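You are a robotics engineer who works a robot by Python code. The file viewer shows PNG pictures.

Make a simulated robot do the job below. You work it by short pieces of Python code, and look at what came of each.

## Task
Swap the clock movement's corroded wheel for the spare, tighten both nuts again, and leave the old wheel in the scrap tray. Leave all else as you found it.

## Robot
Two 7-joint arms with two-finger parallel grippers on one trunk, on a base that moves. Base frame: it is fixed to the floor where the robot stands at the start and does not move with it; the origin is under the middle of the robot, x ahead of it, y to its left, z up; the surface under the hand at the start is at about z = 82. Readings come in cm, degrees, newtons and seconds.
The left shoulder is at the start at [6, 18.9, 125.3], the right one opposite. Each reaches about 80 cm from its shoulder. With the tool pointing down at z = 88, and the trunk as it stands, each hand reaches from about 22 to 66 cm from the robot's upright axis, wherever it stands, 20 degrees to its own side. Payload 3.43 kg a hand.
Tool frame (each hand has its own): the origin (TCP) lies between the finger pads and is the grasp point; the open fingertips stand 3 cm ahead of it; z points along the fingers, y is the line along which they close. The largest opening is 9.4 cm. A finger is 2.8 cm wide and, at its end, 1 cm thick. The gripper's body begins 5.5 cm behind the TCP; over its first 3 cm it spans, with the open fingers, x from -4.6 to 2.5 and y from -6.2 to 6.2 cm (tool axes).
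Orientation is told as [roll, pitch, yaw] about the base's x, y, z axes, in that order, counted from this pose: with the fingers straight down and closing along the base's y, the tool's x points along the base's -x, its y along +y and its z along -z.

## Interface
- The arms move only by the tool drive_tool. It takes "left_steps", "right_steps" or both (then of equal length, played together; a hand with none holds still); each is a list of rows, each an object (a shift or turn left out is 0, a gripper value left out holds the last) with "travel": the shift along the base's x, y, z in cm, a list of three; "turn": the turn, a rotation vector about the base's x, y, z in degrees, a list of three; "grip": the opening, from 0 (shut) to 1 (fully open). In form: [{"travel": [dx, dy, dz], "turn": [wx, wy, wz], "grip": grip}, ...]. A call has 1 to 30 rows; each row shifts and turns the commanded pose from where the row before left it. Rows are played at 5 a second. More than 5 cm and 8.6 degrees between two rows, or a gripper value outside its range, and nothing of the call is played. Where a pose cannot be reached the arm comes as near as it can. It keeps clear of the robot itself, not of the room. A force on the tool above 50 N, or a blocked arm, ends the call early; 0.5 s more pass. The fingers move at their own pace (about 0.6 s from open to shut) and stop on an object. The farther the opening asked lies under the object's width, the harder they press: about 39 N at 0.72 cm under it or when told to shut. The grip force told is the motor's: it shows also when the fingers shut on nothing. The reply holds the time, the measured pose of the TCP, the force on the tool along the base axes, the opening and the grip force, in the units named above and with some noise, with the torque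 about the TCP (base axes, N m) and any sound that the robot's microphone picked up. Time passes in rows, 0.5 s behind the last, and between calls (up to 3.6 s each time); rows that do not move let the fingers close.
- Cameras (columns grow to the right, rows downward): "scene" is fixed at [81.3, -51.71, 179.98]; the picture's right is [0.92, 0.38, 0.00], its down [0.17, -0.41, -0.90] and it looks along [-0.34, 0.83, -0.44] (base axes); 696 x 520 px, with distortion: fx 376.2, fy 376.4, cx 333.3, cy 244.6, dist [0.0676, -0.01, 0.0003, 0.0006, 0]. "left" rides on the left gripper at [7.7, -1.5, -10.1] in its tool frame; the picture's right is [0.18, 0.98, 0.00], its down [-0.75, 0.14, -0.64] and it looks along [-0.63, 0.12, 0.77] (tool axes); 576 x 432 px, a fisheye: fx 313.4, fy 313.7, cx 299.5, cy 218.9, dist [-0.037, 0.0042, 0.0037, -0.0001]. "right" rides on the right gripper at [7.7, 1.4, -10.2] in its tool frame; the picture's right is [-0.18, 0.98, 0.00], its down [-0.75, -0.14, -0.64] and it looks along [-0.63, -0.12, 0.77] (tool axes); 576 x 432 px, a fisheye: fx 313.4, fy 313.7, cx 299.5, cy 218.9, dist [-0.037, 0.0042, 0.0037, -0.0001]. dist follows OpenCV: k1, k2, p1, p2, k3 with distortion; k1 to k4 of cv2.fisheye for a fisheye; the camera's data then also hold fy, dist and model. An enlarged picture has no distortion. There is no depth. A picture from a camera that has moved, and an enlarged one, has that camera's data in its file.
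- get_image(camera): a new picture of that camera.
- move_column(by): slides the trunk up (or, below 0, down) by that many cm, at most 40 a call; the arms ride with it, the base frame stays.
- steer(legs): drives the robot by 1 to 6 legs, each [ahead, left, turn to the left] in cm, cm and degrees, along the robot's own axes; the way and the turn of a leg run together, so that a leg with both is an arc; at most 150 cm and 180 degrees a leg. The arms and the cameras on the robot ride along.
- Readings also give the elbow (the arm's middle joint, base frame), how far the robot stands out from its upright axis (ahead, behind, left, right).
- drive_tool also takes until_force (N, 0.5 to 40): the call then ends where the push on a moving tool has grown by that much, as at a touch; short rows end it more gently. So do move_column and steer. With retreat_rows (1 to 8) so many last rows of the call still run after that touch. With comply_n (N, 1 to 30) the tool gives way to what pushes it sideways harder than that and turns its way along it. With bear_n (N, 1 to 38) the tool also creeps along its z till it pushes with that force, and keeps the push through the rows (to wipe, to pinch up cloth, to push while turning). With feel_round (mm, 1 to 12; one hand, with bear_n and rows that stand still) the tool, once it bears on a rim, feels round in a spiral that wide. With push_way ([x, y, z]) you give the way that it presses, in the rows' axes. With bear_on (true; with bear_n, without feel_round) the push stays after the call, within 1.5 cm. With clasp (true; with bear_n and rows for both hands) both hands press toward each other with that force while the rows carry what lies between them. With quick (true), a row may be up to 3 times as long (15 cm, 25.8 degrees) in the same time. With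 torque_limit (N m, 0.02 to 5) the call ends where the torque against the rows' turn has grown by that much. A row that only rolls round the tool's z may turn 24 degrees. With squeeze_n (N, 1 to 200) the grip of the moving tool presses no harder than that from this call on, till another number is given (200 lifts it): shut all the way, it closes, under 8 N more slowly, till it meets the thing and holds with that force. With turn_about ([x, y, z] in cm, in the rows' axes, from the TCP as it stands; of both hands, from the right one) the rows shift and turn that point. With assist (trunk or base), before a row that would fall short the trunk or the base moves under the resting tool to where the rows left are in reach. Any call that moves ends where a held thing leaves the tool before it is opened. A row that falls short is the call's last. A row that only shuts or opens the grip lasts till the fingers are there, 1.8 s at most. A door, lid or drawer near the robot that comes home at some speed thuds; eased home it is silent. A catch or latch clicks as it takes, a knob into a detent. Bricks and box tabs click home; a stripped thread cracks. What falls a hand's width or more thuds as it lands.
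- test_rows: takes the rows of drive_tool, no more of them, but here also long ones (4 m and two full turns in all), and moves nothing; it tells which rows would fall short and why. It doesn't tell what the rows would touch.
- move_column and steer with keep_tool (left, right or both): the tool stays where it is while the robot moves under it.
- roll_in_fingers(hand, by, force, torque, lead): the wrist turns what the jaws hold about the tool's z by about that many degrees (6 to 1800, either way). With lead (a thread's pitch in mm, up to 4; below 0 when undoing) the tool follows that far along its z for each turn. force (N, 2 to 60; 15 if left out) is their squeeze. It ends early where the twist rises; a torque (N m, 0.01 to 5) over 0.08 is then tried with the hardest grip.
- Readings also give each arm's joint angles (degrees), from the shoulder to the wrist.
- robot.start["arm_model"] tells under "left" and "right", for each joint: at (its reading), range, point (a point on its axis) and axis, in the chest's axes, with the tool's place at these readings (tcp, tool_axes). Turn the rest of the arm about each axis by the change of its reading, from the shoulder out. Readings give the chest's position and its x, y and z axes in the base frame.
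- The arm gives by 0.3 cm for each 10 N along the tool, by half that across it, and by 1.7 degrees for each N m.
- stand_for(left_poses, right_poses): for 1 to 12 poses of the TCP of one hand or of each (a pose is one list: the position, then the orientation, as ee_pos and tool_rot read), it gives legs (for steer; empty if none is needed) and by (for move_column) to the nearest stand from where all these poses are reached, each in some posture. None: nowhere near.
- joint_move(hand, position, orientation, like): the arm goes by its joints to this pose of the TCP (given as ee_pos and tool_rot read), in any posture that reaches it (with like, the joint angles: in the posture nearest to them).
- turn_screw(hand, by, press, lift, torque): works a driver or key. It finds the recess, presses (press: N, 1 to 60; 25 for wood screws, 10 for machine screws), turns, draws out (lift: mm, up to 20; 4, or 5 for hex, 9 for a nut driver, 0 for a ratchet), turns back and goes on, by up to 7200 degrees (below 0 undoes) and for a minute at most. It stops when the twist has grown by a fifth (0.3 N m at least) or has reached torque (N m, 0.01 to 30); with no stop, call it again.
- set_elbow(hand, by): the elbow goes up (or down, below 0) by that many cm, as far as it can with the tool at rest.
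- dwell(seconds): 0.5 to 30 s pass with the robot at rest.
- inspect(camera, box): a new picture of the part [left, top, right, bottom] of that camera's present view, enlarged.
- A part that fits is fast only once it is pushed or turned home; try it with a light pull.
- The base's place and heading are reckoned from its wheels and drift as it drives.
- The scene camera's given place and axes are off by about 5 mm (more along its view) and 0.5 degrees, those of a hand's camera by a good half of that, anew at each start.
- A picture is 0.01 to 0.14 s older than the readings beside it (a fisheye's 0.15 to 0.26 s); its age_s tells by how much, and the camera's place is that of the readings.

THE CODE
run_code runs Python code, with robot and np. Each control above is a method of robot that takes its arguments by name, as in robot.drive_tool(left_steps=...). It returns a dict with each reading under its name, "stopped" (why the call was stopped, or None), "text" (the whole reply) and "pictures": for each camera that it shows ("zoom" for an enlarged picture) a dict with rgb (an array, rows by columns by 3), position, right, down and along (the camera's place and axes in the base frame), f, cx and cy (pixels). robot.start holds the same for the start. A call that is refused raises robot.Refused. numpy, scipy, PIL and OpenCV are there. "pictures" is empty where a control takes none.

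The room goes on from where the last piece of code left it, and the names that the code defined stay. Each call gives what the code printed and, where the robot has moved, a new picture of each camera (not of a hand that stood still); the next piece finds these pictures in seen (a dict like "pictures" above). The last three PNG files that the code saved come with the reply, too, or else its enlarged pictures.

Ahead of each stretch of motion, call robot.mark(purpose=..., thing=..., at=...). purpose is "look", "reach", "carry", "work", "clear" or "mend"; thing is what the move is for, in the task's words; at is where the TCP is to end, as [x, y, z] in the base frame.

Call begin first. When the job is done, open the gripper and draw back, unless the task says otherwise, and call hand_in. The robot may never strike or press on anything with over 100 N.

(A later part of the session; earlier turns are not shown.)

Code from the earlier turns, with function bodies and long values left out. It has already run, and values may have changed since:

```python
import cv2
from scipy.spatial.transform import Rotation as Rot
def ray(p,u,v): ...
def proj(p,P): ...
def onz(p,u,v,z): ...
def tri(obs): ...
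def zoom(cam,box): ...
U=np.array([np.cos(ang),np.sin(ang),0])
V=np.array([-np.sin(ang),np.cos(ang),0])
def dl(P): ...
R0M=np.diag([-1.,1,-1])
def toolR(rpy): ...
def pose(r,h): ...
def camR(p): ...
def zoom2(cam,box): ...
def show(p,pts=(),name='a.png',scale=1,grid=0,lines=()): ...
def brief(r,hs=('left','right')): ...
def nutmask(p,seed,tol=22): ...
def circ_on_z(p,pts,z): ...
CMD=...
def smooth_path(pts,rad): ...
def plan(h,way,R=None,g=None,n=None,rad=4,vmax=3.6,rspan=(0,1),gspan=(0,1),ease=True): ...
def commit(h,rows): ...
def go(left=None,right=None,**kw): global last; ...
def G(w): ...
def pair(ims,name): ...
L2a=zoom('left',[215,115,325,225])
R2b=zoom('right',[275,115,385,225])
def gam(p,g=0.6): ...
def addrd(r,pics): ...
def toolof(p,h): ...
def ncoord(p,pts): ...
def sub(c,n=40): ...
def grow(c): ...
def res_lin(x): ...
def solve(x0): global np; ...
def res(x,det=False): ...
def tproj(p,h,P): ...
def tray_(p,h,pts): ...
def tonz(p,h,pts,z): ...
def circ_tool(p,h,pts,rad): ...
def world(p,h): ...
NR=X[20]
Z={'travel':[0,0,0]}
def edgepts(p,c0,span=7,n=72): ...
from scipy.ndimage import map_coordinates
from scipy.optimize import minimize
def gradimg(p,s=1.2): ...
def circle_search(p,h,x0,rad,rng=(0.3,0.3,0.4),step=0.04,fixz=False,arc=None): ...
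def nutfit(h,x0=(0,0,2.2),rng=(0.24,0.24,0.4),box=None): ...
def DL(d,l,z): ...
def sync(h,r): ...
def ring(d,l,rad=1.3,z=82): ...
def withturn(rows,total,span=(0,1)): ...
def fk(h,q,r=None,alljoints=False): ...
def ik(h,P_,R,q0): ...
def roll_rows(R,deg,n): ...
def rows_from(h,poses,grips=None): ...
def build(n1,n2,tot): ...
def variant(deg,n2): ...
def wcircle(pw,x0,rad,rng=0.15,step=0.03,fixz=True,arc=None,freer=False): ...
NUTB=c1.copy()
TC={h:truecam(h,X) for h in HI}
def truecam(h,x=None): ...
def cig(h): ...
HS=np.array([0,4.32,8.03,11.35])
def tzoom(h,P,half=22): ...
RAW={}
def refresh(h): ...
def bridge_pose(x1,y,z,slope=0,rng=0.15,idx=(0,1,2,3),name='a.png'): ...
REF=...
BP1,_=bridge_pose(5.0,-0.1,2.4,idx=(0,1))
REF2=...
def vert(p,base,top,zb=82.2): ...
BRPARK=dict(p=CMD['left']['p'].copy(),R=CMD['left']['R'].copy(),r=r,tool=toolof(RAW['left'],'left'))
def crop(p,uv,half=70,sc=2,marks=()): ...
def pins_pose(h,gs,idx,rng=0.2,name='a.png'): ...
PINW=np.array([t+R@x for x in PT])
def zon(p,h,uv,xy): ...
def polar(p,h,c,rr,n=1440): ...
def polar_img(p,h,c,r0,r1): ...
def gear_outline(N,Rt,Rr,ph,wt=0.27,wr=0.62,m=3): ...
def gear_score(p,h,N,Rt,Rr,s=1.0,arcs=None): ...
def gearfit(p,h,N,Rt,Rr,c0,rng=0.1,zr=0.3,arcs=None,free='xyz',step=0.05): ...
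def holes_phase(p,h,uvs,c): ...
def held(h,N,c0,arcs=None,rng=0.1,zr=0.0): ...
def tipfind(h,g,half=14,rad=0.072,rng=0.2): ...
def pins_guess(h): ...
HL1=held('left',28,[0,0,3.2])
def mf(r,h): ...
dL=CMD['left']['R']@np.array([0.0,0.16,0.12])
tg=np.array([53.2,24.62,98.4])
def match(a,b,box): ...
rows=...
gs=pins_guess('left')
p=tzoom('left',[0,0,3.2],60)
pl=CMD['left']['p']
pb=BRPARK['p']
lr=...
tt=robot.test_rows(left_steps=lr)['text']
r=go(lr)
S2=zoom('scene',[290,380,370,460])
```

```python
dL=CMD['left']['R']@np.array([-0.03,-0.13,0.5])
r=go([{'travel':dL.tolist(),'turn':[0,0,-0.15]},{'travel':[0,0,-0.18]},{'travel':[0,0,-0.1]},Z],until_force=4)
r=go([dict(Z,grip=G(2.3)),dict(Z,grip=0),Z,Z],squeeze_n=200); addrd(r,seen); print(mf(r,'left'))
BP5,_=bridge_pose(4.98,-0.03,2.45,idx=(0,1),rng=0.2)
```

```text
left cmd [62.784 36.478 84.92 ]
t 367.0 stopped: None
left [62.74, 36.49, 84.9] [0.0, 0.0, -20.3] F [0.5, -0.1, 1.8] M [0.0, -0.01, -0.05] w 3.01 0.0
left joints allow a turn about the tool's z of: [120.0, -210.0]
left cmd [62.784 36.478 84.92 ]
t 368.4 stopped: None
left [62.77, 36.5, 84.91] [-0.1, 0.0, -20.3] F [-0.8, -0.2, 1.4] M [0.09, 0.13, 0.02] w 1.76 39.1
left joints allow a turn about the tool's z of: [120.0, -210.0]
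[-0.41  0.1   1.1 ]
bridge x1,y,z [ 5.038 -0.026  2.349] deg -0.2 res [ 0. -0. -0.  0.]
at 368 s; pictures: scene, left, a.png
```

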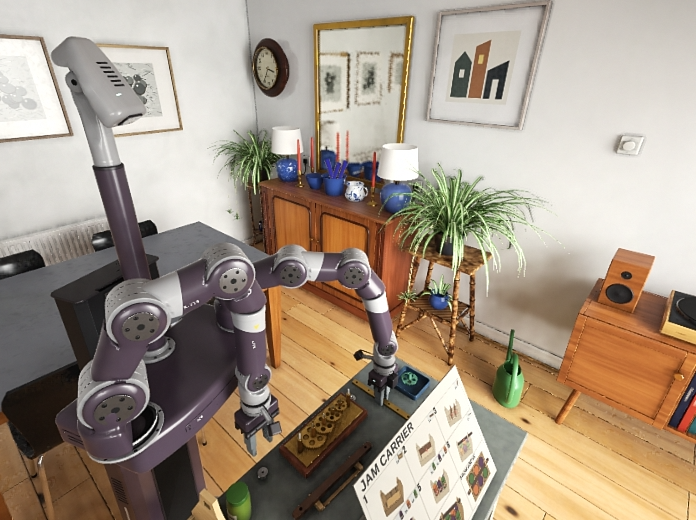

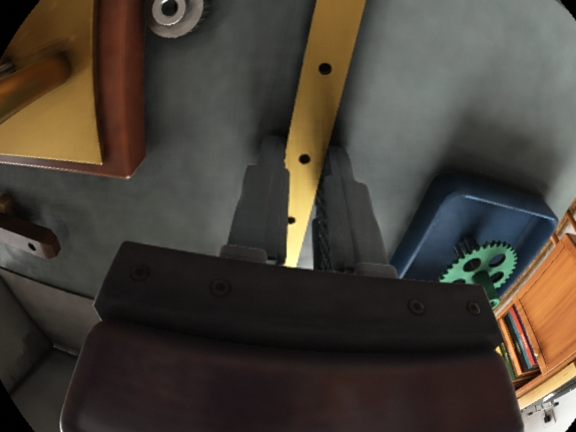

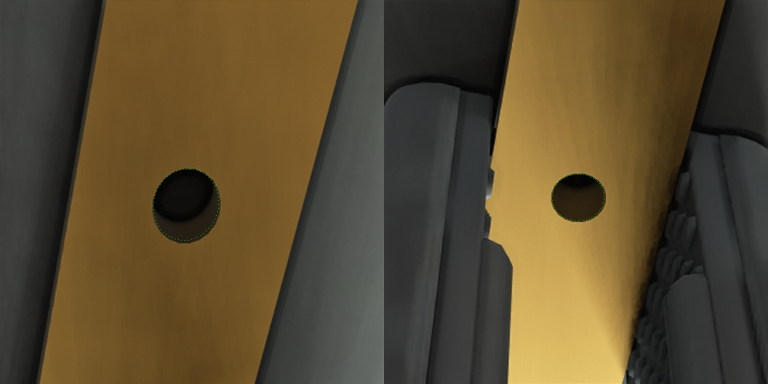

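```python
pl=CMD['left']['p']; tg=REF2['cmd']['p']+[0.05,0.05,0.05]
lr=plan('left',[pl+[0,0,12.4],tg+[0,0,1.5],tg],REF2['cmd']['R'],n=28,rad=4,rspan=(0.27,0.93))
p=pl.copy();yaw=-20.2
for w in lr[6:]:
    p=p+w['travel'];yaw+=w['turn'][2]; print(dl(p).round(1),round(yaw),end='; ')
tt=robot.test_rows(left_steps=lr)['text']; print(tt); assert tt.startswith('every')
robot.mark(purpose='carry',thing='the bridge',at=[50.9,18.85,92.9])
r=go(lr); addrd(r,seen); print(r['left_joint angles'])
BP6,_=bridge_pose(5.03,-0.03,2.36,idx=(0,1),rng=0.15)
BOX=([200,0,420,140],[200,100,400,270],[90,0,250,180])
NOW=[zoom('left',b) for b in BOX]
pair([show(p,name=None) for p in NOW],'a.png');pair([show(p,name=None) for p in REF2['z']],'b.png')
S2=zoom('scene',[285,380,375,470]); R6=zoom('right',[60,70,170,170]); pair([show(gam(S2,.7),name=None),show(gam(R6,.7),name=None)],'c.png')
```

```text
[46.5 55.8 86.4] -20; [46.5 55.8 87.9] -20; [46.5 55.7 89.5] -19; [46.5 55.5 91.1] -16; [46.3 54.7 92.4] -12; [45.9 53.4 93.1] -6; [45.5 51.8 93.3] 0; [45.2 50.3 93.3] 6; [44.8 48.8 93.3] 13; [44.4 47.3 93.3] 19; [44.  45.7 93.3] 26; [43.6 44.2 93.3] 32; [43.3 42.7 93.4] 39; [42.9 41.2 93.4] 45; [42.5 39.7 93.4] 51; [42.2 38.2 93.4] 58; [41.9 37.  93.3] 63; [41.6 36.1 93.1] 66; [41.4 35.4 92.8] 68; [41.4 35.2 92.3] 69; [41.4 35.2 92. ] 69; [41.4 35.2 91.9] 69; every row is in reach
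left cmd [50.933 18.909 95.93 ]
t 374.2 stopped: None
left [50.76, 18.87, 96.01] [0.3, -0.1, 68.9] F [-0.6, 0.9, -3.1] M [0.0, -0.03, 0.01] w 1.76 38.8
left joints allow a turn about the tool's z of: [360.0, -260.0]
[-1.6, 32.7, 30.0, 121.0, 4.1, -3.6, 66.4]
bridge x1,y,z [ 5.031 -0.029  2.345] deg -0.11 res [-0. -0.  0.  0.]
at 374 s; pictures: scene, left, a.png, b.png, c.png
```

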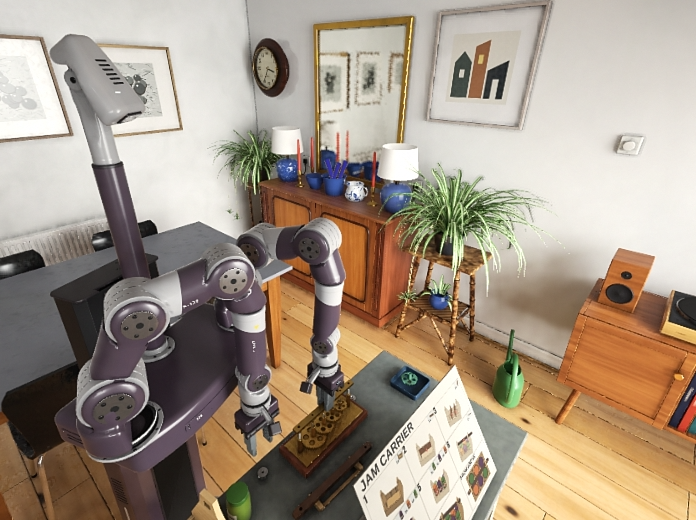

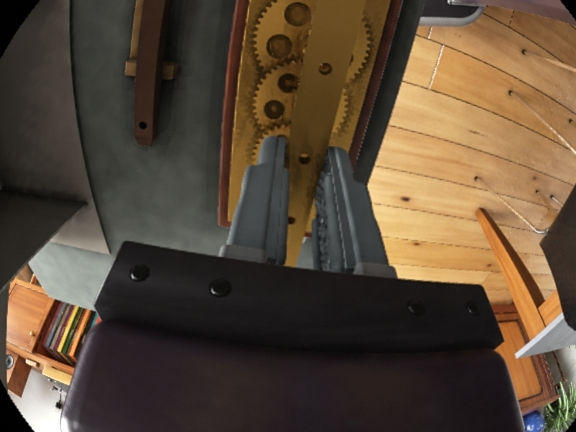

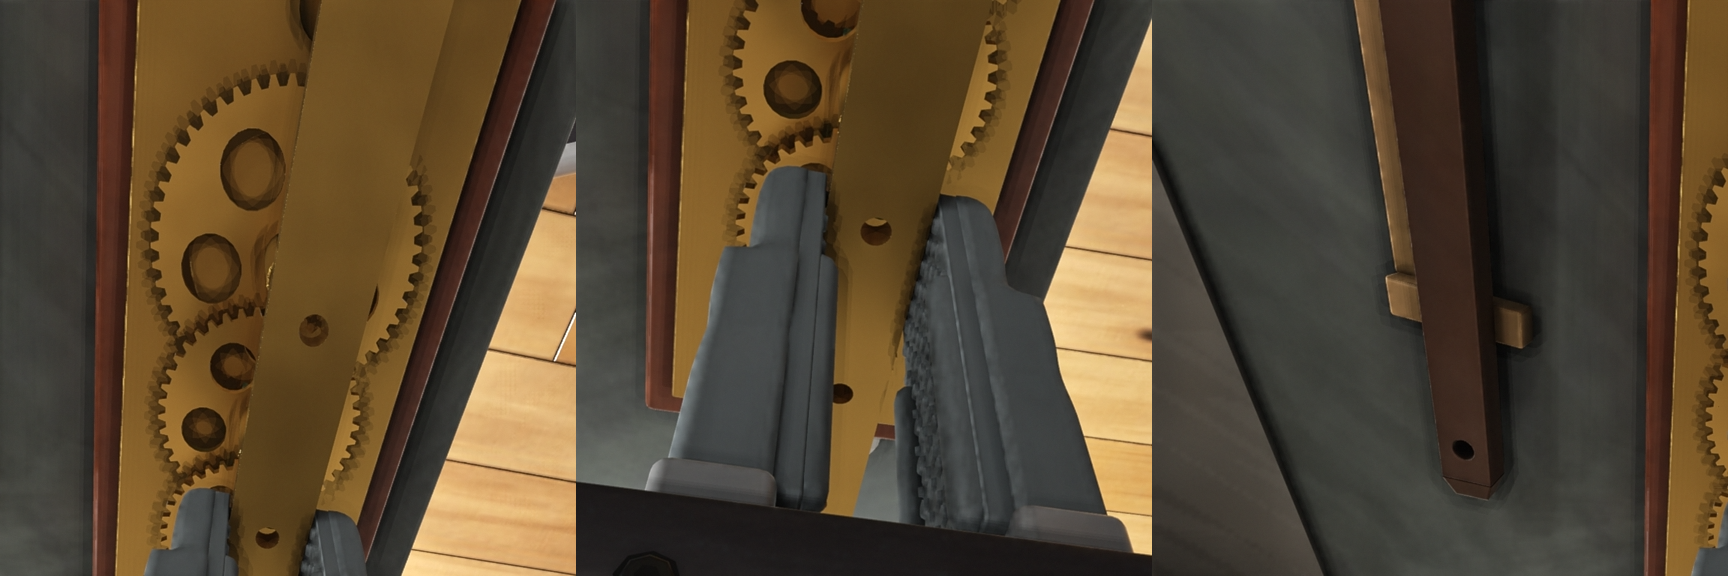

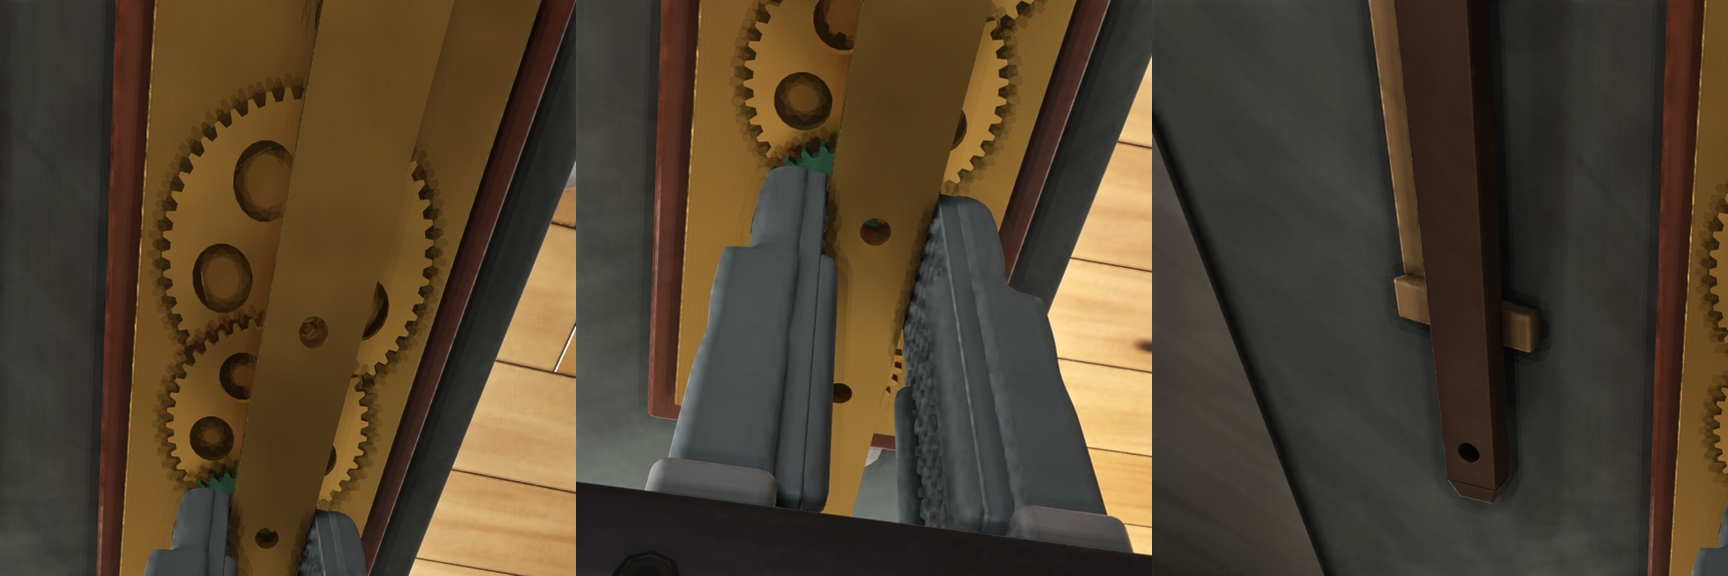

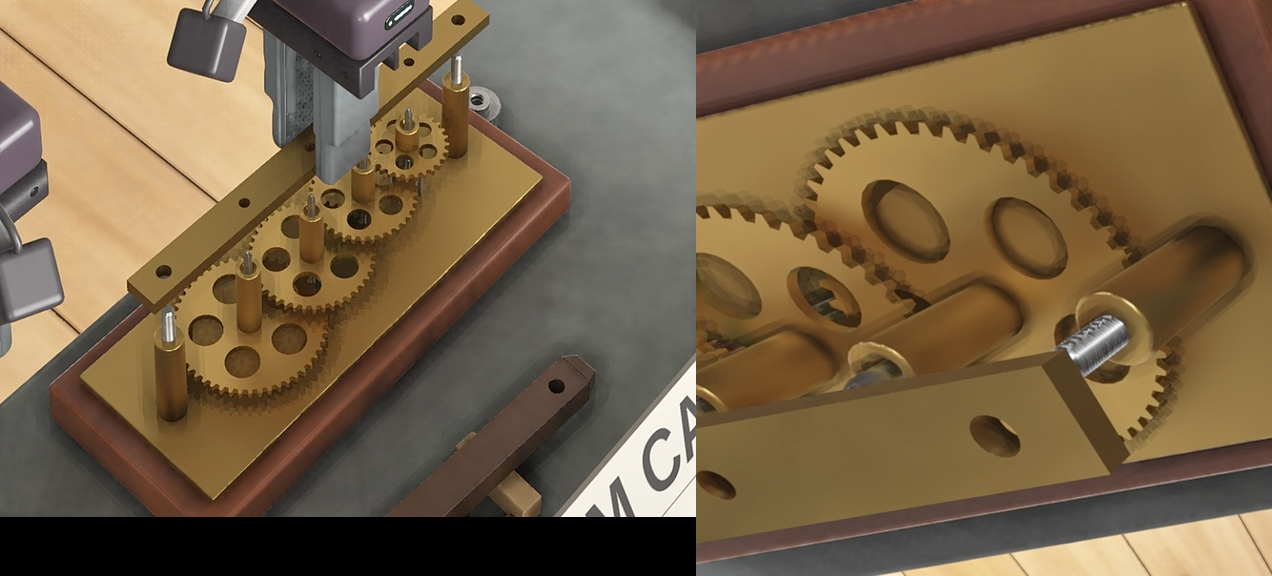

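```python
def graygrad(p,s):
    g=cv2.GaussianBlur(np.log(np.asarray(p['rgb']).astype(np.float32).mean(2)+12),(0,0),s)
    return cv2.Sobel(g,cv2.CV_32F,1,0)/8,cv2.Sobel(g,cv2.CV_32F,0,1)/8
def hidden(p,P):
    c=TC['left'][0]; d=P-c; B=c+d*((2.7-c[2])/d[:,2])[:,None]
    return (np.abs(B[:,1])<1.25)|((B[:,0]<2.0)&(np.abs(B[:,1]+0.0)<4.3))
ZT=2.12; PIN_REF=np.c_[5.0-HS,np.full(4,-0.02)]
FE=[]
for k,p in enumerate(REF['z'][:2]):
    gx,gy=graygrad(p,1.0); m=np.hypot(gx,gy); vv,uu=np.nonzero(m[8:-8,8:-8]>0.035); uu+=8;vv+=8
    uv=np.c_[uu,vv][::3].astype(float); g=np.c_[gx[vv,uu],gy[vv,uu]][::3]
    for name,dz,test in [('W1',4.87,lambda Q:(np.linalg.norm(Q[:,:2]-PIN_REF[0],axis=1)<3.72)&(np.linalg.norm(Q[:,:2]-PIN_REF[1],axis=1)>3.9)),
                         ('W2',4.08,lambda Q:(np.linalg.norm(Q[:,:2]-PIN_REF[1],axis=1)<3.2)&(np.linalg.norm(Q[:,:2]-PIN_REF[2],axis=1)>3.4)),
                         ('plate',6.12,lambda Q:(np.abs(np.abs(Q[:,1])-4.6)<0.35)),
                         ('base',6.8,lambda Q:(np.abs(np.abs(Q[:,1])-5.55)<0.25)|((Q[:,0]<-12.3)&(np.abs(Q[:,1])<5.8))),
                         ('floor',90.8,lambda Q:(Q[:,1]>60)&(Q[:,1]<110))]:
        Q=tonz(p,'left',uv,ZT+dz); ok=test(Q)&~hidden(p,Q)
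        if ok.sum(): FE.append((k,name,Q[ok],g[ok]/np.linalg.norm(g[ok],axis=1)[:,None])); print(k,name,ok.sum())
def align(pics,x0,verbose=True):
    def mk(s):
        GG=[graygrad(p,s) for p in pics]
        def sc(x,det=False):
            Rm=Rot.from_rotvec(x[3:],degrees=True).as_matrix(); tot=0;out=[]
            for k,name,Q,g in FE:
                P_=Q@Rm.T+x[:3]; ok=~hidden(None,Q@Rot.from_rotvec(x0[3:],degrees=True).as_matrix().T+x0[:3]); 
                if ok.sum()<5: continue
                q=tproj(pics[k],'left',P_[ok]); v=np.c_[map_coordinates(GG[k][0],[q[:,1],q[:,0]],order=1),map_coordinates(GG[k][1],[q[:,1],q[:,0]],order=1)]
                a=(v*g[ok]).sum(1)/np.sqrt((v**2).sum(1)+0.02**2); tot+=a.sum(); out.append((k,name,round(float(a.mean()),2)))
            return out if det else -tot
        return sc
    x=np.array(x0,float)
    for s,st in ((4,0.1),(2,0.05),(1,0.03),(1,0.02)):
        sc=mk(s); x=minimize(sc,x,method='Nelder-Mead',options=dict(initial_simplex=x+np.r_[np.zeros((1,6)),np.diag([st,st,st,st*3,st*3,st*4])],xatol=2e-3,fatol=0.2,maxfev=900)).x
    if verbose: print(x,sc(x,True))
    return x
xr2=align(REF2['z'],[0,0,3.1,0,0,0])
t0,R0_=toolof(REF['raw'],'left');t1,R1_=toolof(NOW[0],'left'); xg=np.r_[R1_.T@(t0-t1),Rot.from_matrix(R1_.T@R0_).as_rotvec(degrees=True)]; print('by readings',xg)
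xn=align(NOW,xg)
```

```text
0 W1 2944
0 W2 1186
0 plate 3120
0 base 2283
0 floor 15
1 W1 83
1 W2 1602
1 plate 1064
1 base 827
1 floor 414
[ 0.071 -0.004  3.013 -0.158 -0.694  0.086] [(0, 'W1', 0.92), (0, 'W2', 0.87), (0, 'plate', 0.85), (0, 'base', 0.84), (0, 'floor', 0.23), (1, 'W1', 0.06), (1, 'W2', 0.68), (1, 'plate', 0.72), (1, 'base', 0.71), (1, 'floor', 0.54)]
by readings [ 0.182 -0.187  3.128  0.145  0.415 -0.623]
[ 0.203 -0.194  3.179  0.605 -0.225 -0.552] [(0, 'W1', 0.92), (0, 'W2', 0.86), (0, 'plate', 0.87), (0, 'base', 0.84), (0, 'floor', 0.12), (1, 'W1', 0.0), (1, 'W2', 0.55), (1, 'plate', 0.63), (1, 'base', 0.67), (1, 'floor', 0.39)]
at 374 s; pictures: none, as the robot has not moved
```

```python
def align2(pics,x0,w=1500):
    x0=np.array(x0,float); R00=Rot.from_rotvec(x0[3:],degrees=True).as_matrix()
    F2=[(k,n,Q[~hidden(None,Q@R00.T+x0[:3])],g[~hidden(None,Q@R00.T+x0[:3])]) for k,n,Q,g in FE if n!='floor' and not(k==1 and n=='W1')]
    def mk(s):
        GG=[graygrad(p,s) for p in pics]
        def sc(x):
            Rm=Rot.from_rotvec(x[3:],degrees=True).as_matrix(); tot=0
            for k,name,Q,g in F2:
                q=tproj(pics[k],'left',Q@Rm.T+x[:3]); v=np.c_[map_coordinates(GG[k][0],[q[:,1],q[:,0]],order=1),map_coordinates(GG[k][1],[q[:,1],q[:,0]],order=1)]
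                tot+=((v*g).sum(1)/np.sqrt((v**2).sum(1)+0.02**2)).sum()
            return -tot+w*((x[3:5]-x0[3:5])**2).sum()
        return sc
    x=x0.copy()
    for s,st in ((3,0.08),(1.5,0.04),(1,0.02)):
        sc=mk(s); x=minimize(sc,x,method='Nelder-Mead',options=dict(initial_simplex=x+np.r_[np.zeros((1,6)),np.diag([st,st,st,st,st,st*4])],xatol=2e-3,fatol=0.2,maxfev=900)).x
    return x
def guess(p):
    t1,R1_=toolof(p,'left'); return np.r_[R1_.T@(t0-t1),Rot.from_matrix(R1_.T@R0_).as_rotvec(degrees=True)]
print(guess(REF2['z'][0]),align2(REF2['z'],guess(REF2['z'][0])))
xn=align2(NOW,xg); print(xg,xn)
for nm,p in (('REF',REF['raw']),('REF2',REF2['raw']),('now',NOW[0]),('grip on table',BRPARK['tool'])):
    R_=p[1] if nm.startswith('grip') else toolof(p,'left')[1]; print(nm,Rot.from_matrix(R_@R0M).as_euler('xyz',degrees=True), 'up in tool',np.degrees(R_.T@[0,0,1])[:2])
def bridge_err(x,bp):
    Rm=Rot.from_rotvec(x[3:],degrees=True).as_matrix(); t,R=toolof(RAW['left'],'left'); out=[]
    for s_ in (-4.87,14.9):
        stud=Rm@np.array([5.0-s_,-0.03,2.40-1.2])+x[:3]; hole=np.array([bp[0]-s_,bp[1]+bp[3]*(bp[0]-s_),bp[2]+0.65])
        out.append(R@(stud-hole))
    return np.array(out)
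E=bridge_err(xn,BP6); print(E,[dl(e) for e in E])
print('REF2 check',[dl(e) for e in bridge_err(align2(REF2['z'],guess(REF2['z'][0])),BP1+[0,0.1,0,0])])
```

```text
[ 0.261  0.02   3.065 -0.09   0.045  0.204] [0.428 0.025 3.071 0.002 0.078 0.061]
[ 0.182 -0.187  3.128  0.145  0.415 -0.623] [ 0.12  -0.239  3.246  0.251  0.426 -0.671]
REF [ 0.219  0.263 69.487] up in tool [0.263 0.219]
REF2 [ 0.129  0.218 69.69 ] up in tool [0.218 0.129]
now [ 0.363 -0.148 68.862] up in tool [-0.148  0.363]
grip on table [ -0.098   0.221 -20.087] up in tool [ 0.221 -0.098]
[[ 0.277 -0.206 -1.379]
 [ 0.096 -0.138 -1.525]] [array([ 0.331, -0.099, -1.379]), array([ 0.137, -0.097, -1.525])]
REF2 check [array([-0.037, -0.456, -1.147]), array([-0.038, -0.456, -1.174])]
at 374 s; pictures: none, as the robot has not moved
```

```python
m=E.mean(0); tv=np.array([0,0,0.56])-0.38*U
r=go([{'travel':[m[0]*0.7,m[1]*0.7,-0.45],'turn':(tv*0.7).tolist()},{'travel':[m[0]*0.3,m[1]*0.3,-0.45],'turn':(tv*0.3).tolist()}]); addrd(r,seen)
refresh('left'); NOW=[zoom('left',b) for b in BOX]
xn=align2(NOW,np.r_[0,0,2.3,guess(NOW[0])[3:]]); print(guess(NOW[0]),xn)
E=bridge_err(xn,BP6); print([dl(e) for e in E])
SA=zoom('scene',[295,418,319,442]); SB=zoom('scene',[332,376,356,400]); R6=zoom('right',[95,95,155,155]); pair([show(gam(SA,.7),name=None),show(gam(SB,.7),name=None),show(gam(R6,.7),name=None)],'c.png')
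```

```text
left cmd [51.12  18.737 95.03 ]
t 375.0 stopped: None
left [51.02, 18.65, 95.01] [0.0, 0.4, 69.3] F [-0.8, 0.2, -2.4] M [-0.03, 0.01, -0.01] w 1.76 39.0
left joints allow a turn about the tool's z of: [360.0, -100.0]
[ 0.059 -0.041  2.315 -0.163  0.067 -0.194] [ 0.021  0.002  2.274 -0.067  0.074 -0.206]
[array([ 0.014,  0.008, -0.466]), array([-0.019,  0.008, -0.491])]
at 375 s; pictures: scene, left, c.png
```

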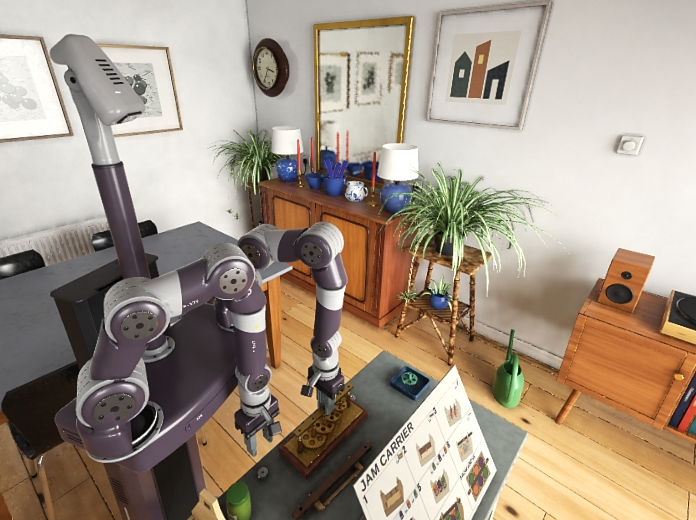

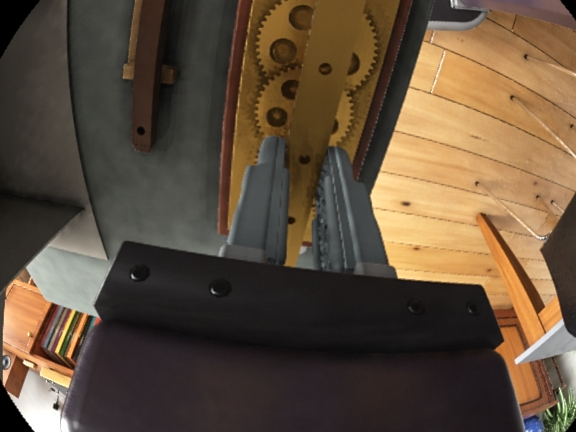

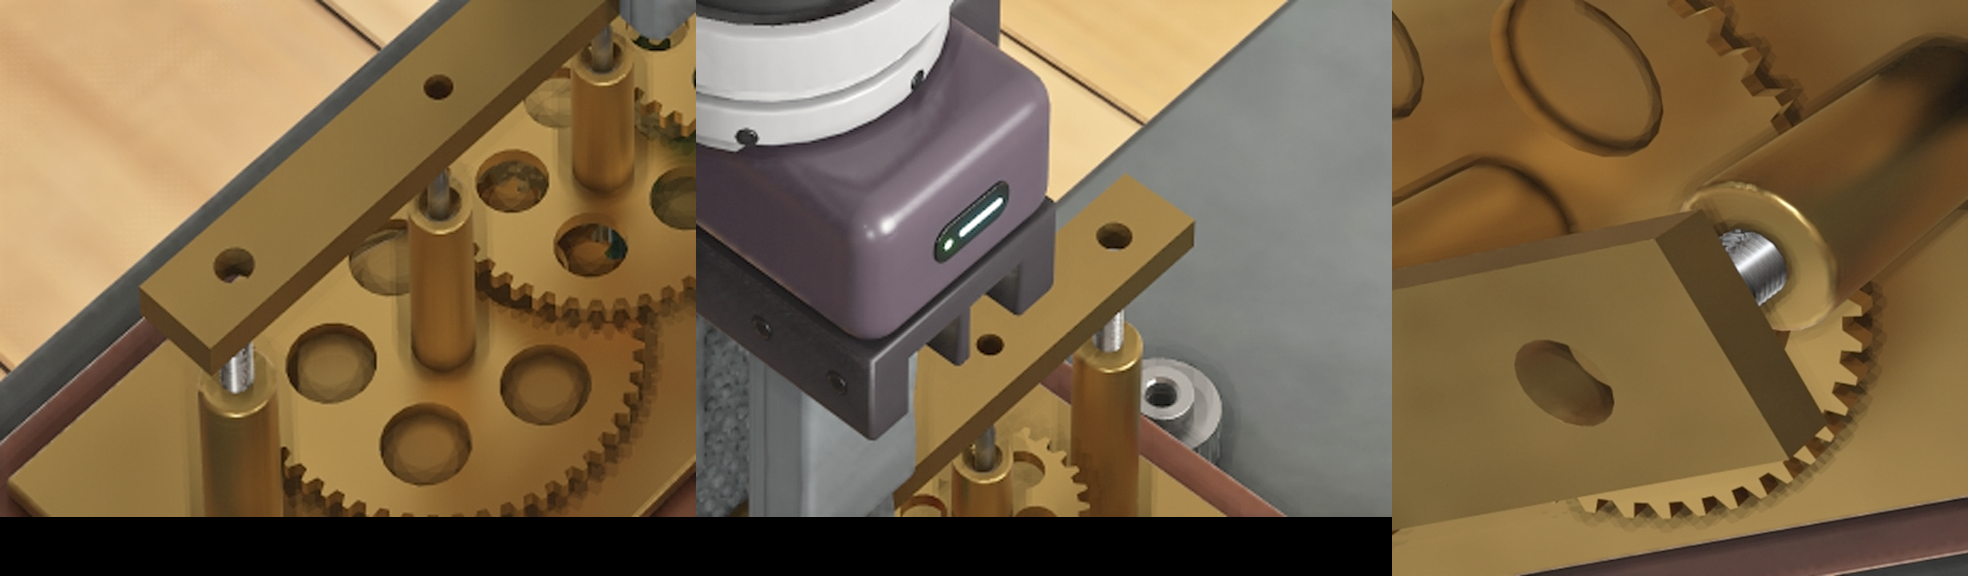

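```python
rows=[{'travel':[0,0,-0.25]}]*8+[{'travel':[0,0,-0.15]}]*5
r=go(rows+[Z,Z],until_force=6); addrd(r,seen); print(mf(r,'left'))
refresh('left'); NOW=[zoom('left',b) for b in BOX]
xn=align2(NOW,np.r_[0,0,r['left_ee_pos'][2]-92.85,guess(NOW[0])[3:]]); print(xn)
BP7,_=bridge_pose(5.03,-0.03,2.35,idx=(0,1),rng=0.12)
SA=zoom('scene',[295,418,319,442]); SB=zoom('scene',[332,376,356,400]); R6=zoom('right',[95,95,155,155]); pair([show(gam(SA,.7),name=None),show(gam(SB,.7),name=None),show(gam(R6,.7),name=None)],'c.png')
```

```text
left cmd [50.9  18.86 92.93]
t 378.0 stopped: stopped in row 12 (left hand): the force on the tool changed by as much as was asked; the commanded pose now lies on the row's line, as far along as the tool got
left [50.9, 18.86, 92.93] [0.1, 0.4, 69.4] F [-0.2, -0.5, 0.4] M [-0.23, 0.05, 0.01] w 1.76 39.9
left joints allow a turn about the tool's z of: [360.0, -100.0]
stopped in row 12 (left hand): the force on the tool changed by as much as was asked; the commanded pose now lies on the row's line, as far along as the tool got
[-0.2 -0.5  0.4]
[ 0.045  0.    -0.086  0.001 -0.083 -0.141]
bridge x1,y,z [ 5.037 -0.03   2.357] deg -0.12 res [0. 0. 0. 0.]
at 378 s; pictures: scene, left, a.png, c.png
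```

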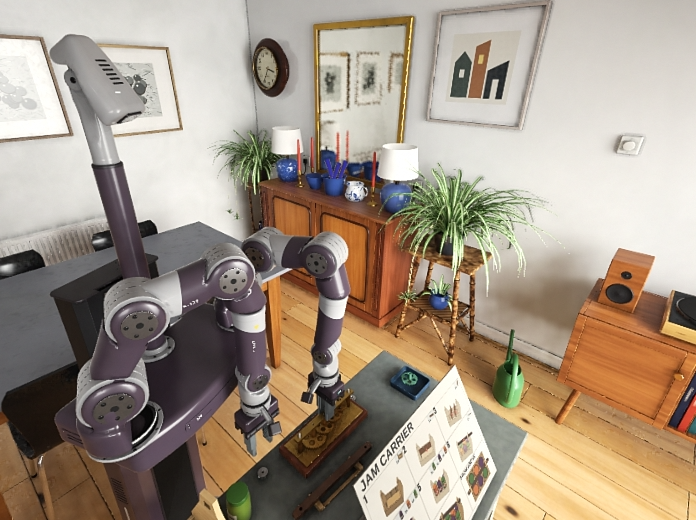

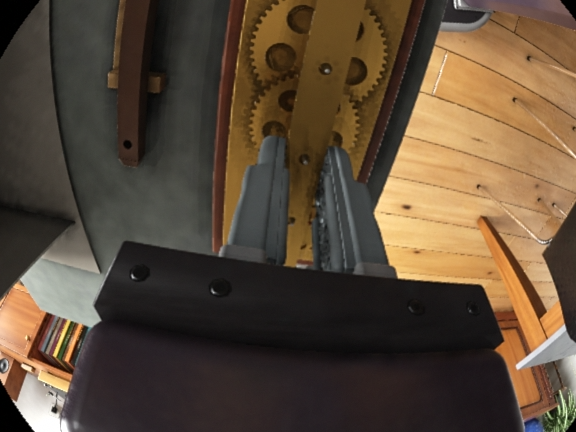

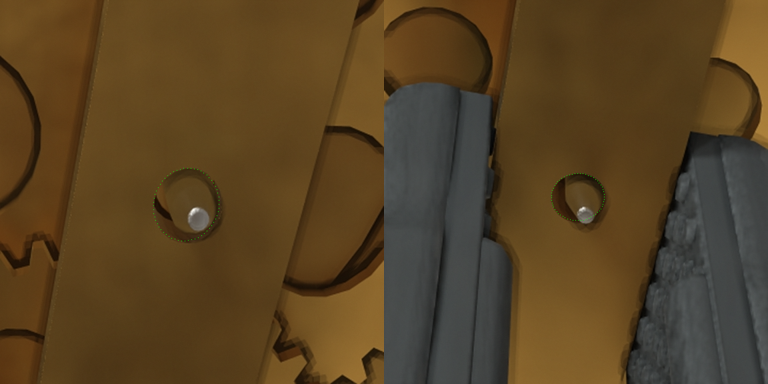

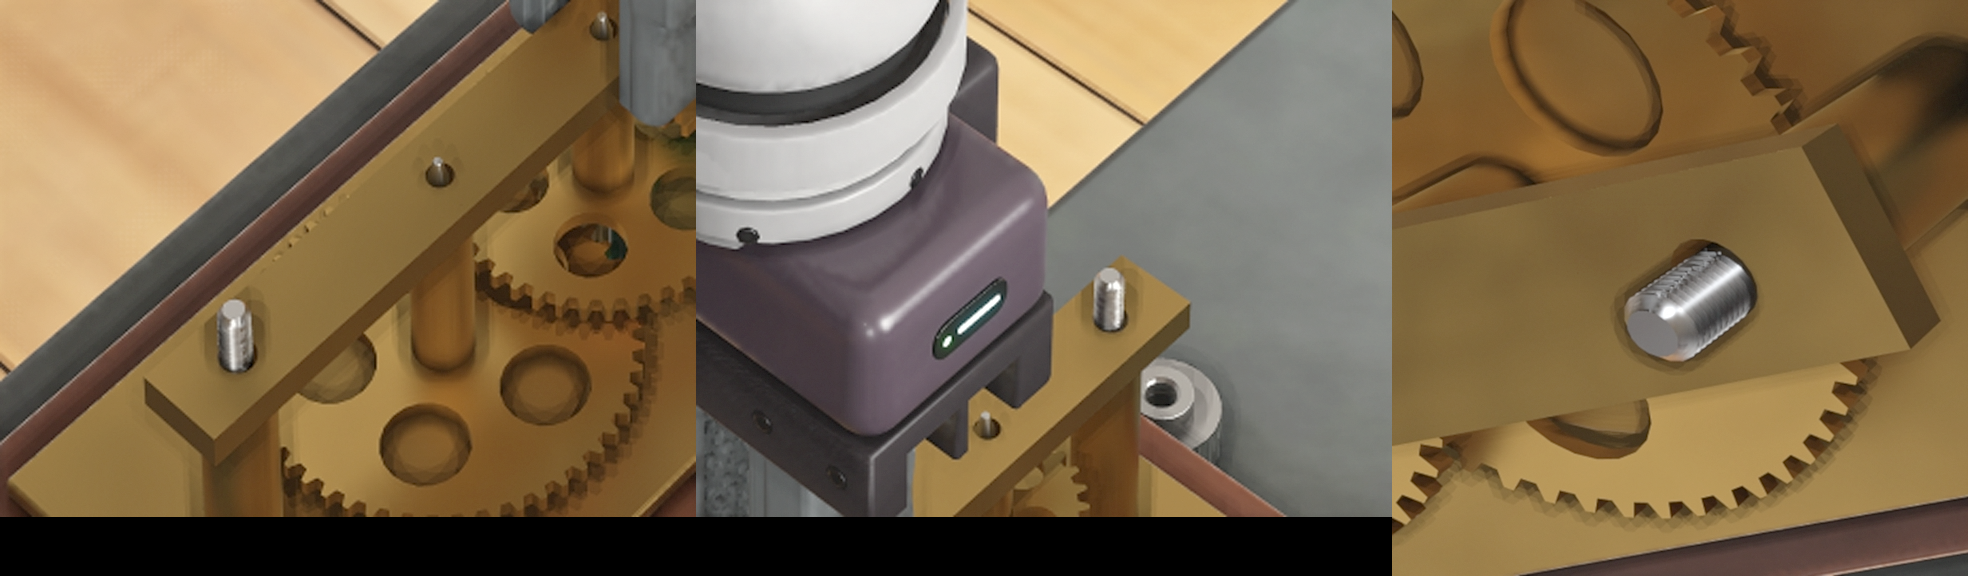

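```python
refresh('right'); t,R=toolof(RAW['right'],'right'); g=R.T@(np.array([40.4,1.65,83.6])-t)
a=nutfit('right',g,rng=(0.4,0.4,0.0)); a[2].save('a.png')
xa=a[0]; xa=TC['right'][0]+(xa-TC['right'][0])*(g[2]-TC['right'][0][2])/(xa[2]-TC['right'][0][2]); print(xa, t+R@xa)
dR=R@xa; dR[2]+=2.2; print(dR)
CMD['left']['g']=G(1.76)
robot.mark(purpose='clear',thing='the bridge',at=[50.9,18.9,96.5])
r=go([dict(Z,grip=G(2.4)),dict(Z,grip=G(2.9))])
pl=CMD['left']['p']; pr=CMD['right']['p']
HB=np.array([NUTB[0],NUTB[1],0])+0.25*V
lr=plan('left',[pl+[0,0,4.3],HB+[0,0,96.8],HB+[0,0,92.0]],toolR([0,0,69.5]),G(2.6),n=12,rad=2.5)
rr=plan('right',[pr+[dR[0],dR[1],-4],pr+dR],toolR([0,0,160]),n=12,rad=2)
tt=robot.test_rows(left_steps=lr,right_steps=rr)['text']; print(tt); assert tt.startswith('every')
robot.mark(purpose='reach',thing='the two nuts',at=(pr+dR).tolist())
r=go(lr,rr); addrd(r,seen); print(r['left_joint angles'],r['right_joint angles'])
a=nutfit('right',(0,0,2.2),rng=(0.36,0.36,0.4)); refresh('left'); p=tzoom('left',[0.25,0,8.8],50); pair([a[2],show(gam(p,.7),name=None)],'a.png')
```

```text
right nut in tool [-0.011 -0.146 12.945] 4.545 tool [40.193  1.649 96.448] nut world [40.161  1.76  83.503]
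[ 0.021 -0.139 12.847] [40.19   1.743 83.601]
[ -0.003   0.094 -10.647]
left cmd [50.9  18.86 92.93]
t 378.7 stopped: None
left [51.21, 18.75, 92.74] [0.1, 0.5, 69.5] F [0.3, 0.8, -0.1] M [0.0, 0.02, 0.0] w 2.88 0.0
left joints allow a turn about the tool's z of: [360.0, -100.0]
every row is in reach
left cmd [54.214 33.27  92.   ]
right cmd [40.467  1.734 85.853]
t 381.5 stopped: None
left [54.18, 33.32, 91.9] [0.2, 0.3, 69.5] F [-0.2, -0.3, -0.2] M [0.02, -0.01, 0.02] w 2.65 0.2
right [40.32, 1.76, 85.96] [0.3, -0.2, 160.2] F [-0.4, 0.2, -0.6] M [-0.01, 0.01, -0.01] w 3.87 0.1
left joints allow a turn about the tool's z of: [360.0, -290.0]
right joints allow a turn about the tool's z of: [280.0, -60.0]
[24.9, 59.8, -0.2, 120.6, -4.4, 0.0, 49.0] [-51.9, 44.6, 47.9, 98.2, -0.6, -10.4, -107.6]
right nut in tool [0.15  0.001 2.51 ] 3.901 tool [40.172  1.783 86.136] nut world [40.296  1.725 83.625]
at 382 s; pictures: scene, right, left, a.png
```

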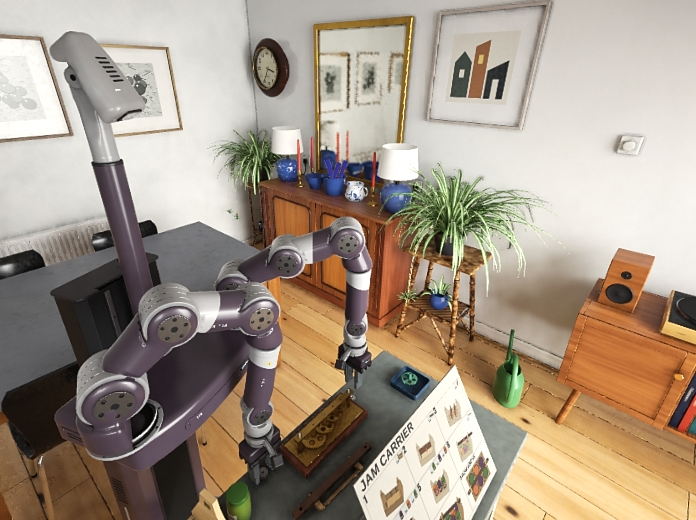

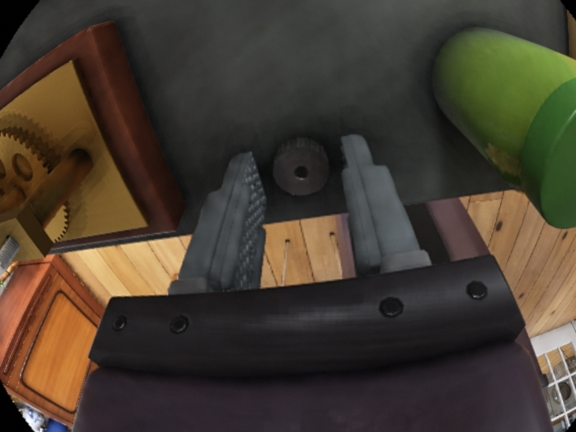

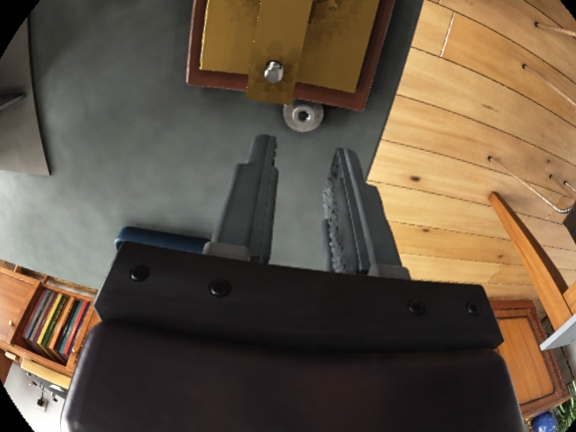

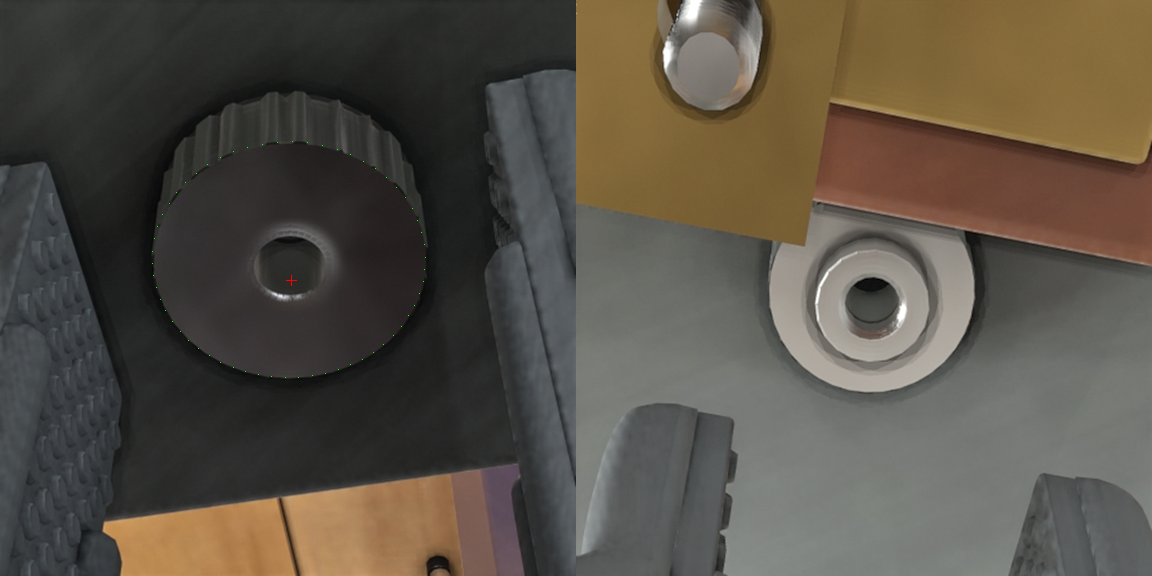

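```python
# stud places along the row, from the first close views of nuts and pivot holes
xa_=circle_search(R2b,'right',tonz(R2b,'right',[(142,187)],6.75)[0],NR,(0.1,0.1,0.4),0.04)[0]; h1=tonz(R2b,'right',[(553,64)],xa_[2]+1.42)[0]; print('A->hole1',h1-xa_)
xb_=circle_search(L2a,'left',tonz(L2a,'left',[(434,157)],6.78)[0],NR,(0.1,0.1,0.4),0.04)[0]; h4=tonz(L2a,'left',[(141,59)],xb_[2]+1.42)[0]; print('B->hole4',h4-xb_)
dR=CMD['right']['R']@np.array([0.15,0.0,0.48])
r=go(right=[{'travel':dR.tolist(),'grip':G(3.3)},dict(Z,grip=0),Z,Z,Z],squeeze_n=30)
a=nutfit('right',(0,0,2.0),rng=(0.2,0.12,0.4)); NA_T=a[0]
ed=(PINW[3]-PINW[0]); ed[2]=0; ed/=np.linalg.norm(ed); SAw=PINW[0]-ed*np.linalg.norm((h1-xa_)[:2]); SBw=PINW[3]+ed*np.linalg.norm((h4-xb_)[:2]); print(SAw,SBw)
pr=CMD['right']['p']; tg=np.array([SAw[0]+0.15,SAw[1],95.9])
rr=plan('right',[pr+[0,0,11.0],tg+[0,0,0.8],tg],n=11,rad=3)
tt=robot.test_rows(right_steps=rr)['text']; print(tt); assert tt.startswith('every')
robot.mark(purpose='carry',thing='the right nut',at=[SAw[0],SAw[1],94.7])
r=go(right=rr); addrd(r,seen); print(r['right_joint angles'])
refresh('right'); gs=pins_guess('right'); PT=pins_pose('right',gs[:3],(0,1,2),rng=0.4)
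b=nutfit('right',NA_T,rng=(0.12,0.12,0.0)); SA=zoom('scene',[290,414,314,438]); pair([a[2],b[2],show(gam(SA,.7),name=None)],'b.png')
```

```text
A->hole1 [-0.     4.989  1.42 ]
B->hole4 [-0.026 -3.68   1.42 ]
right cmd [40.608  1.683 85.373]
t 383.0 stopped: None
right [40.54, 1.6, 85.56] [0.3, 0.0, 160.2] F [1.5, -0.2, 2.3] M [0.04, -0.04, 0.03] w 2.47 26.1
right joints allow a turn about the tool's z of: [280.0, -60.0]
right nut in tool [-0.119 -0.012  2.081] 3.326 tool [40.449  1.845 85.512] nut world [40.341  1.891 83.431]
[47.386  9.369 90.815] [54.405 28.116 90.836]
every row is in reach
right cmd [47.536  9.369 95.9  ]
t 385.5 stopped: None
right [47.52, 9.17, 95.85] [0.4, -0.4, 160.2] F [0.1, 0.2, 0.0] M [0.01, -0.03, 0.03] w 2.47 26.1
right joints allow a turn about the tool's z of: [280.0, -60.0]
[-50.3, 35.7, 33.5, 95.8, 0.6, 15.3, -110.5]
right pin3 [  0.015 -13.111   5.095] pin4 [  0.035 -16.431   5.095] dir -89.65 res 0.009
right nut in tool [-0.13  -0.02   2.118] 3.205 tool [47.304  9.225 95.734] nut world [47.175  9.277 93.616]
at 386 s; pictures: scene, right, a.png, b.png
```

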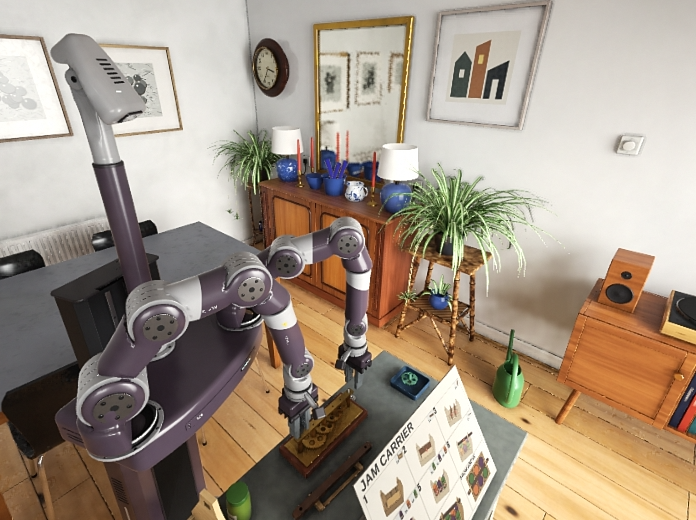

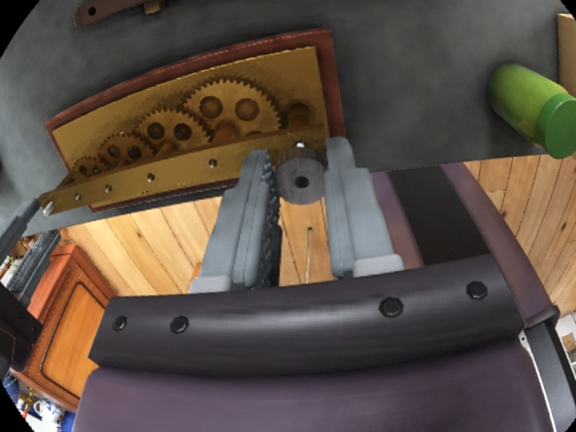

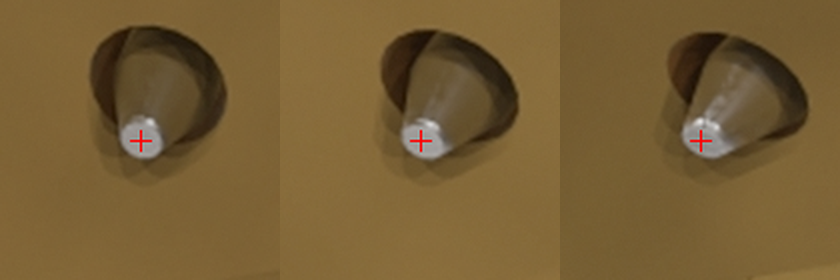

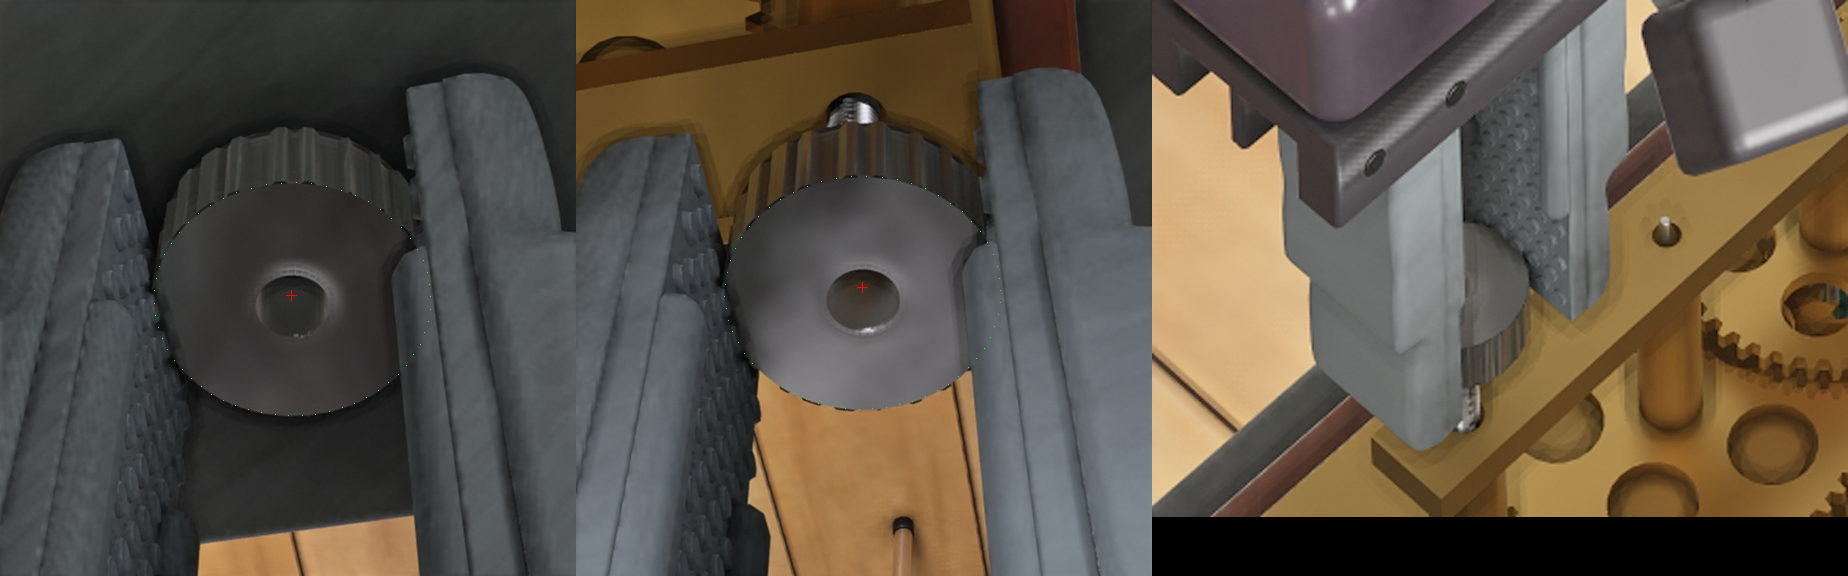

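```python
e=PT[0]-PT[3]; e/=np.linalg.norm(e); stud=PT[0]+e*5.0+[0,0,-0.92]; col=np.array([-0.12,-0.015,3.48])
t,R=toolof(RAW['right'],'right'); d=R@(stud-col); print(stud,d)
rows=[{'travel':[d[0],d[1],-0.3],'turn':[0,0,0]},{'travel':[0,0,-0.25]}]+[{'travel':[0,0,-0.15]}]*10
r=go(right=rows,until_force=4); addrd(r,seen)
refresh('right'); gs=PT-[0.05,-0.07,95.85-r['right_ee_pos'][2]]; PT=pins_pose('right',gs[:3],(0,1,2),rng=0.3)
b=nutfit('right',NA_T,rng=(0.12,0.12,0.0)); SA=zoom('scene',[290,414,314,438]); pair([b[2],show(gam(SA,.7),name=None)],'b.png')
print('nut top above pin tips',PT[0,2]-b[0][2],'(seated: about 1.17)')
```

```text
[-0.064 -0.082  4.175] [ 0.07   0.04  -0.695]
right cmd [47.65  9.27 94.95]
t 387.4 stopped: stopped in row 7 (right hand): the force on the tool changed by as much as was asked; the commanded pose now lies on the row's line, as far along as the tool got
right [47.65, 9.27, 94.95] [0.2, -0.5, 160.1] F [-1.2, 1.6, -1.8] M [0.07, 0.07, -0.02] w 2.47 26.6
right joints allow a turn about the tool's z of: [280.0, -60.0]
stopped in row 7 (right hand): the force on the tool changed by as much as was asked; the commanded pose now lies on the row's line, as far along as the tool got
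right pin3 [ -0.086 -13.055   4.087] pin4 [ -0.066 -16.374   4.087] dir -89.65 res 0.009
right nut in tool [-0.131 -0.017  2.115] 3.185 tool [47.444  9.412 95.005] nut world [47.307  9.467 92.891]
nut top above pin tips 1.9728765978420113 (seated: about 1.17)
at 387 s; pictures: scene, right, a.png, b.png
```

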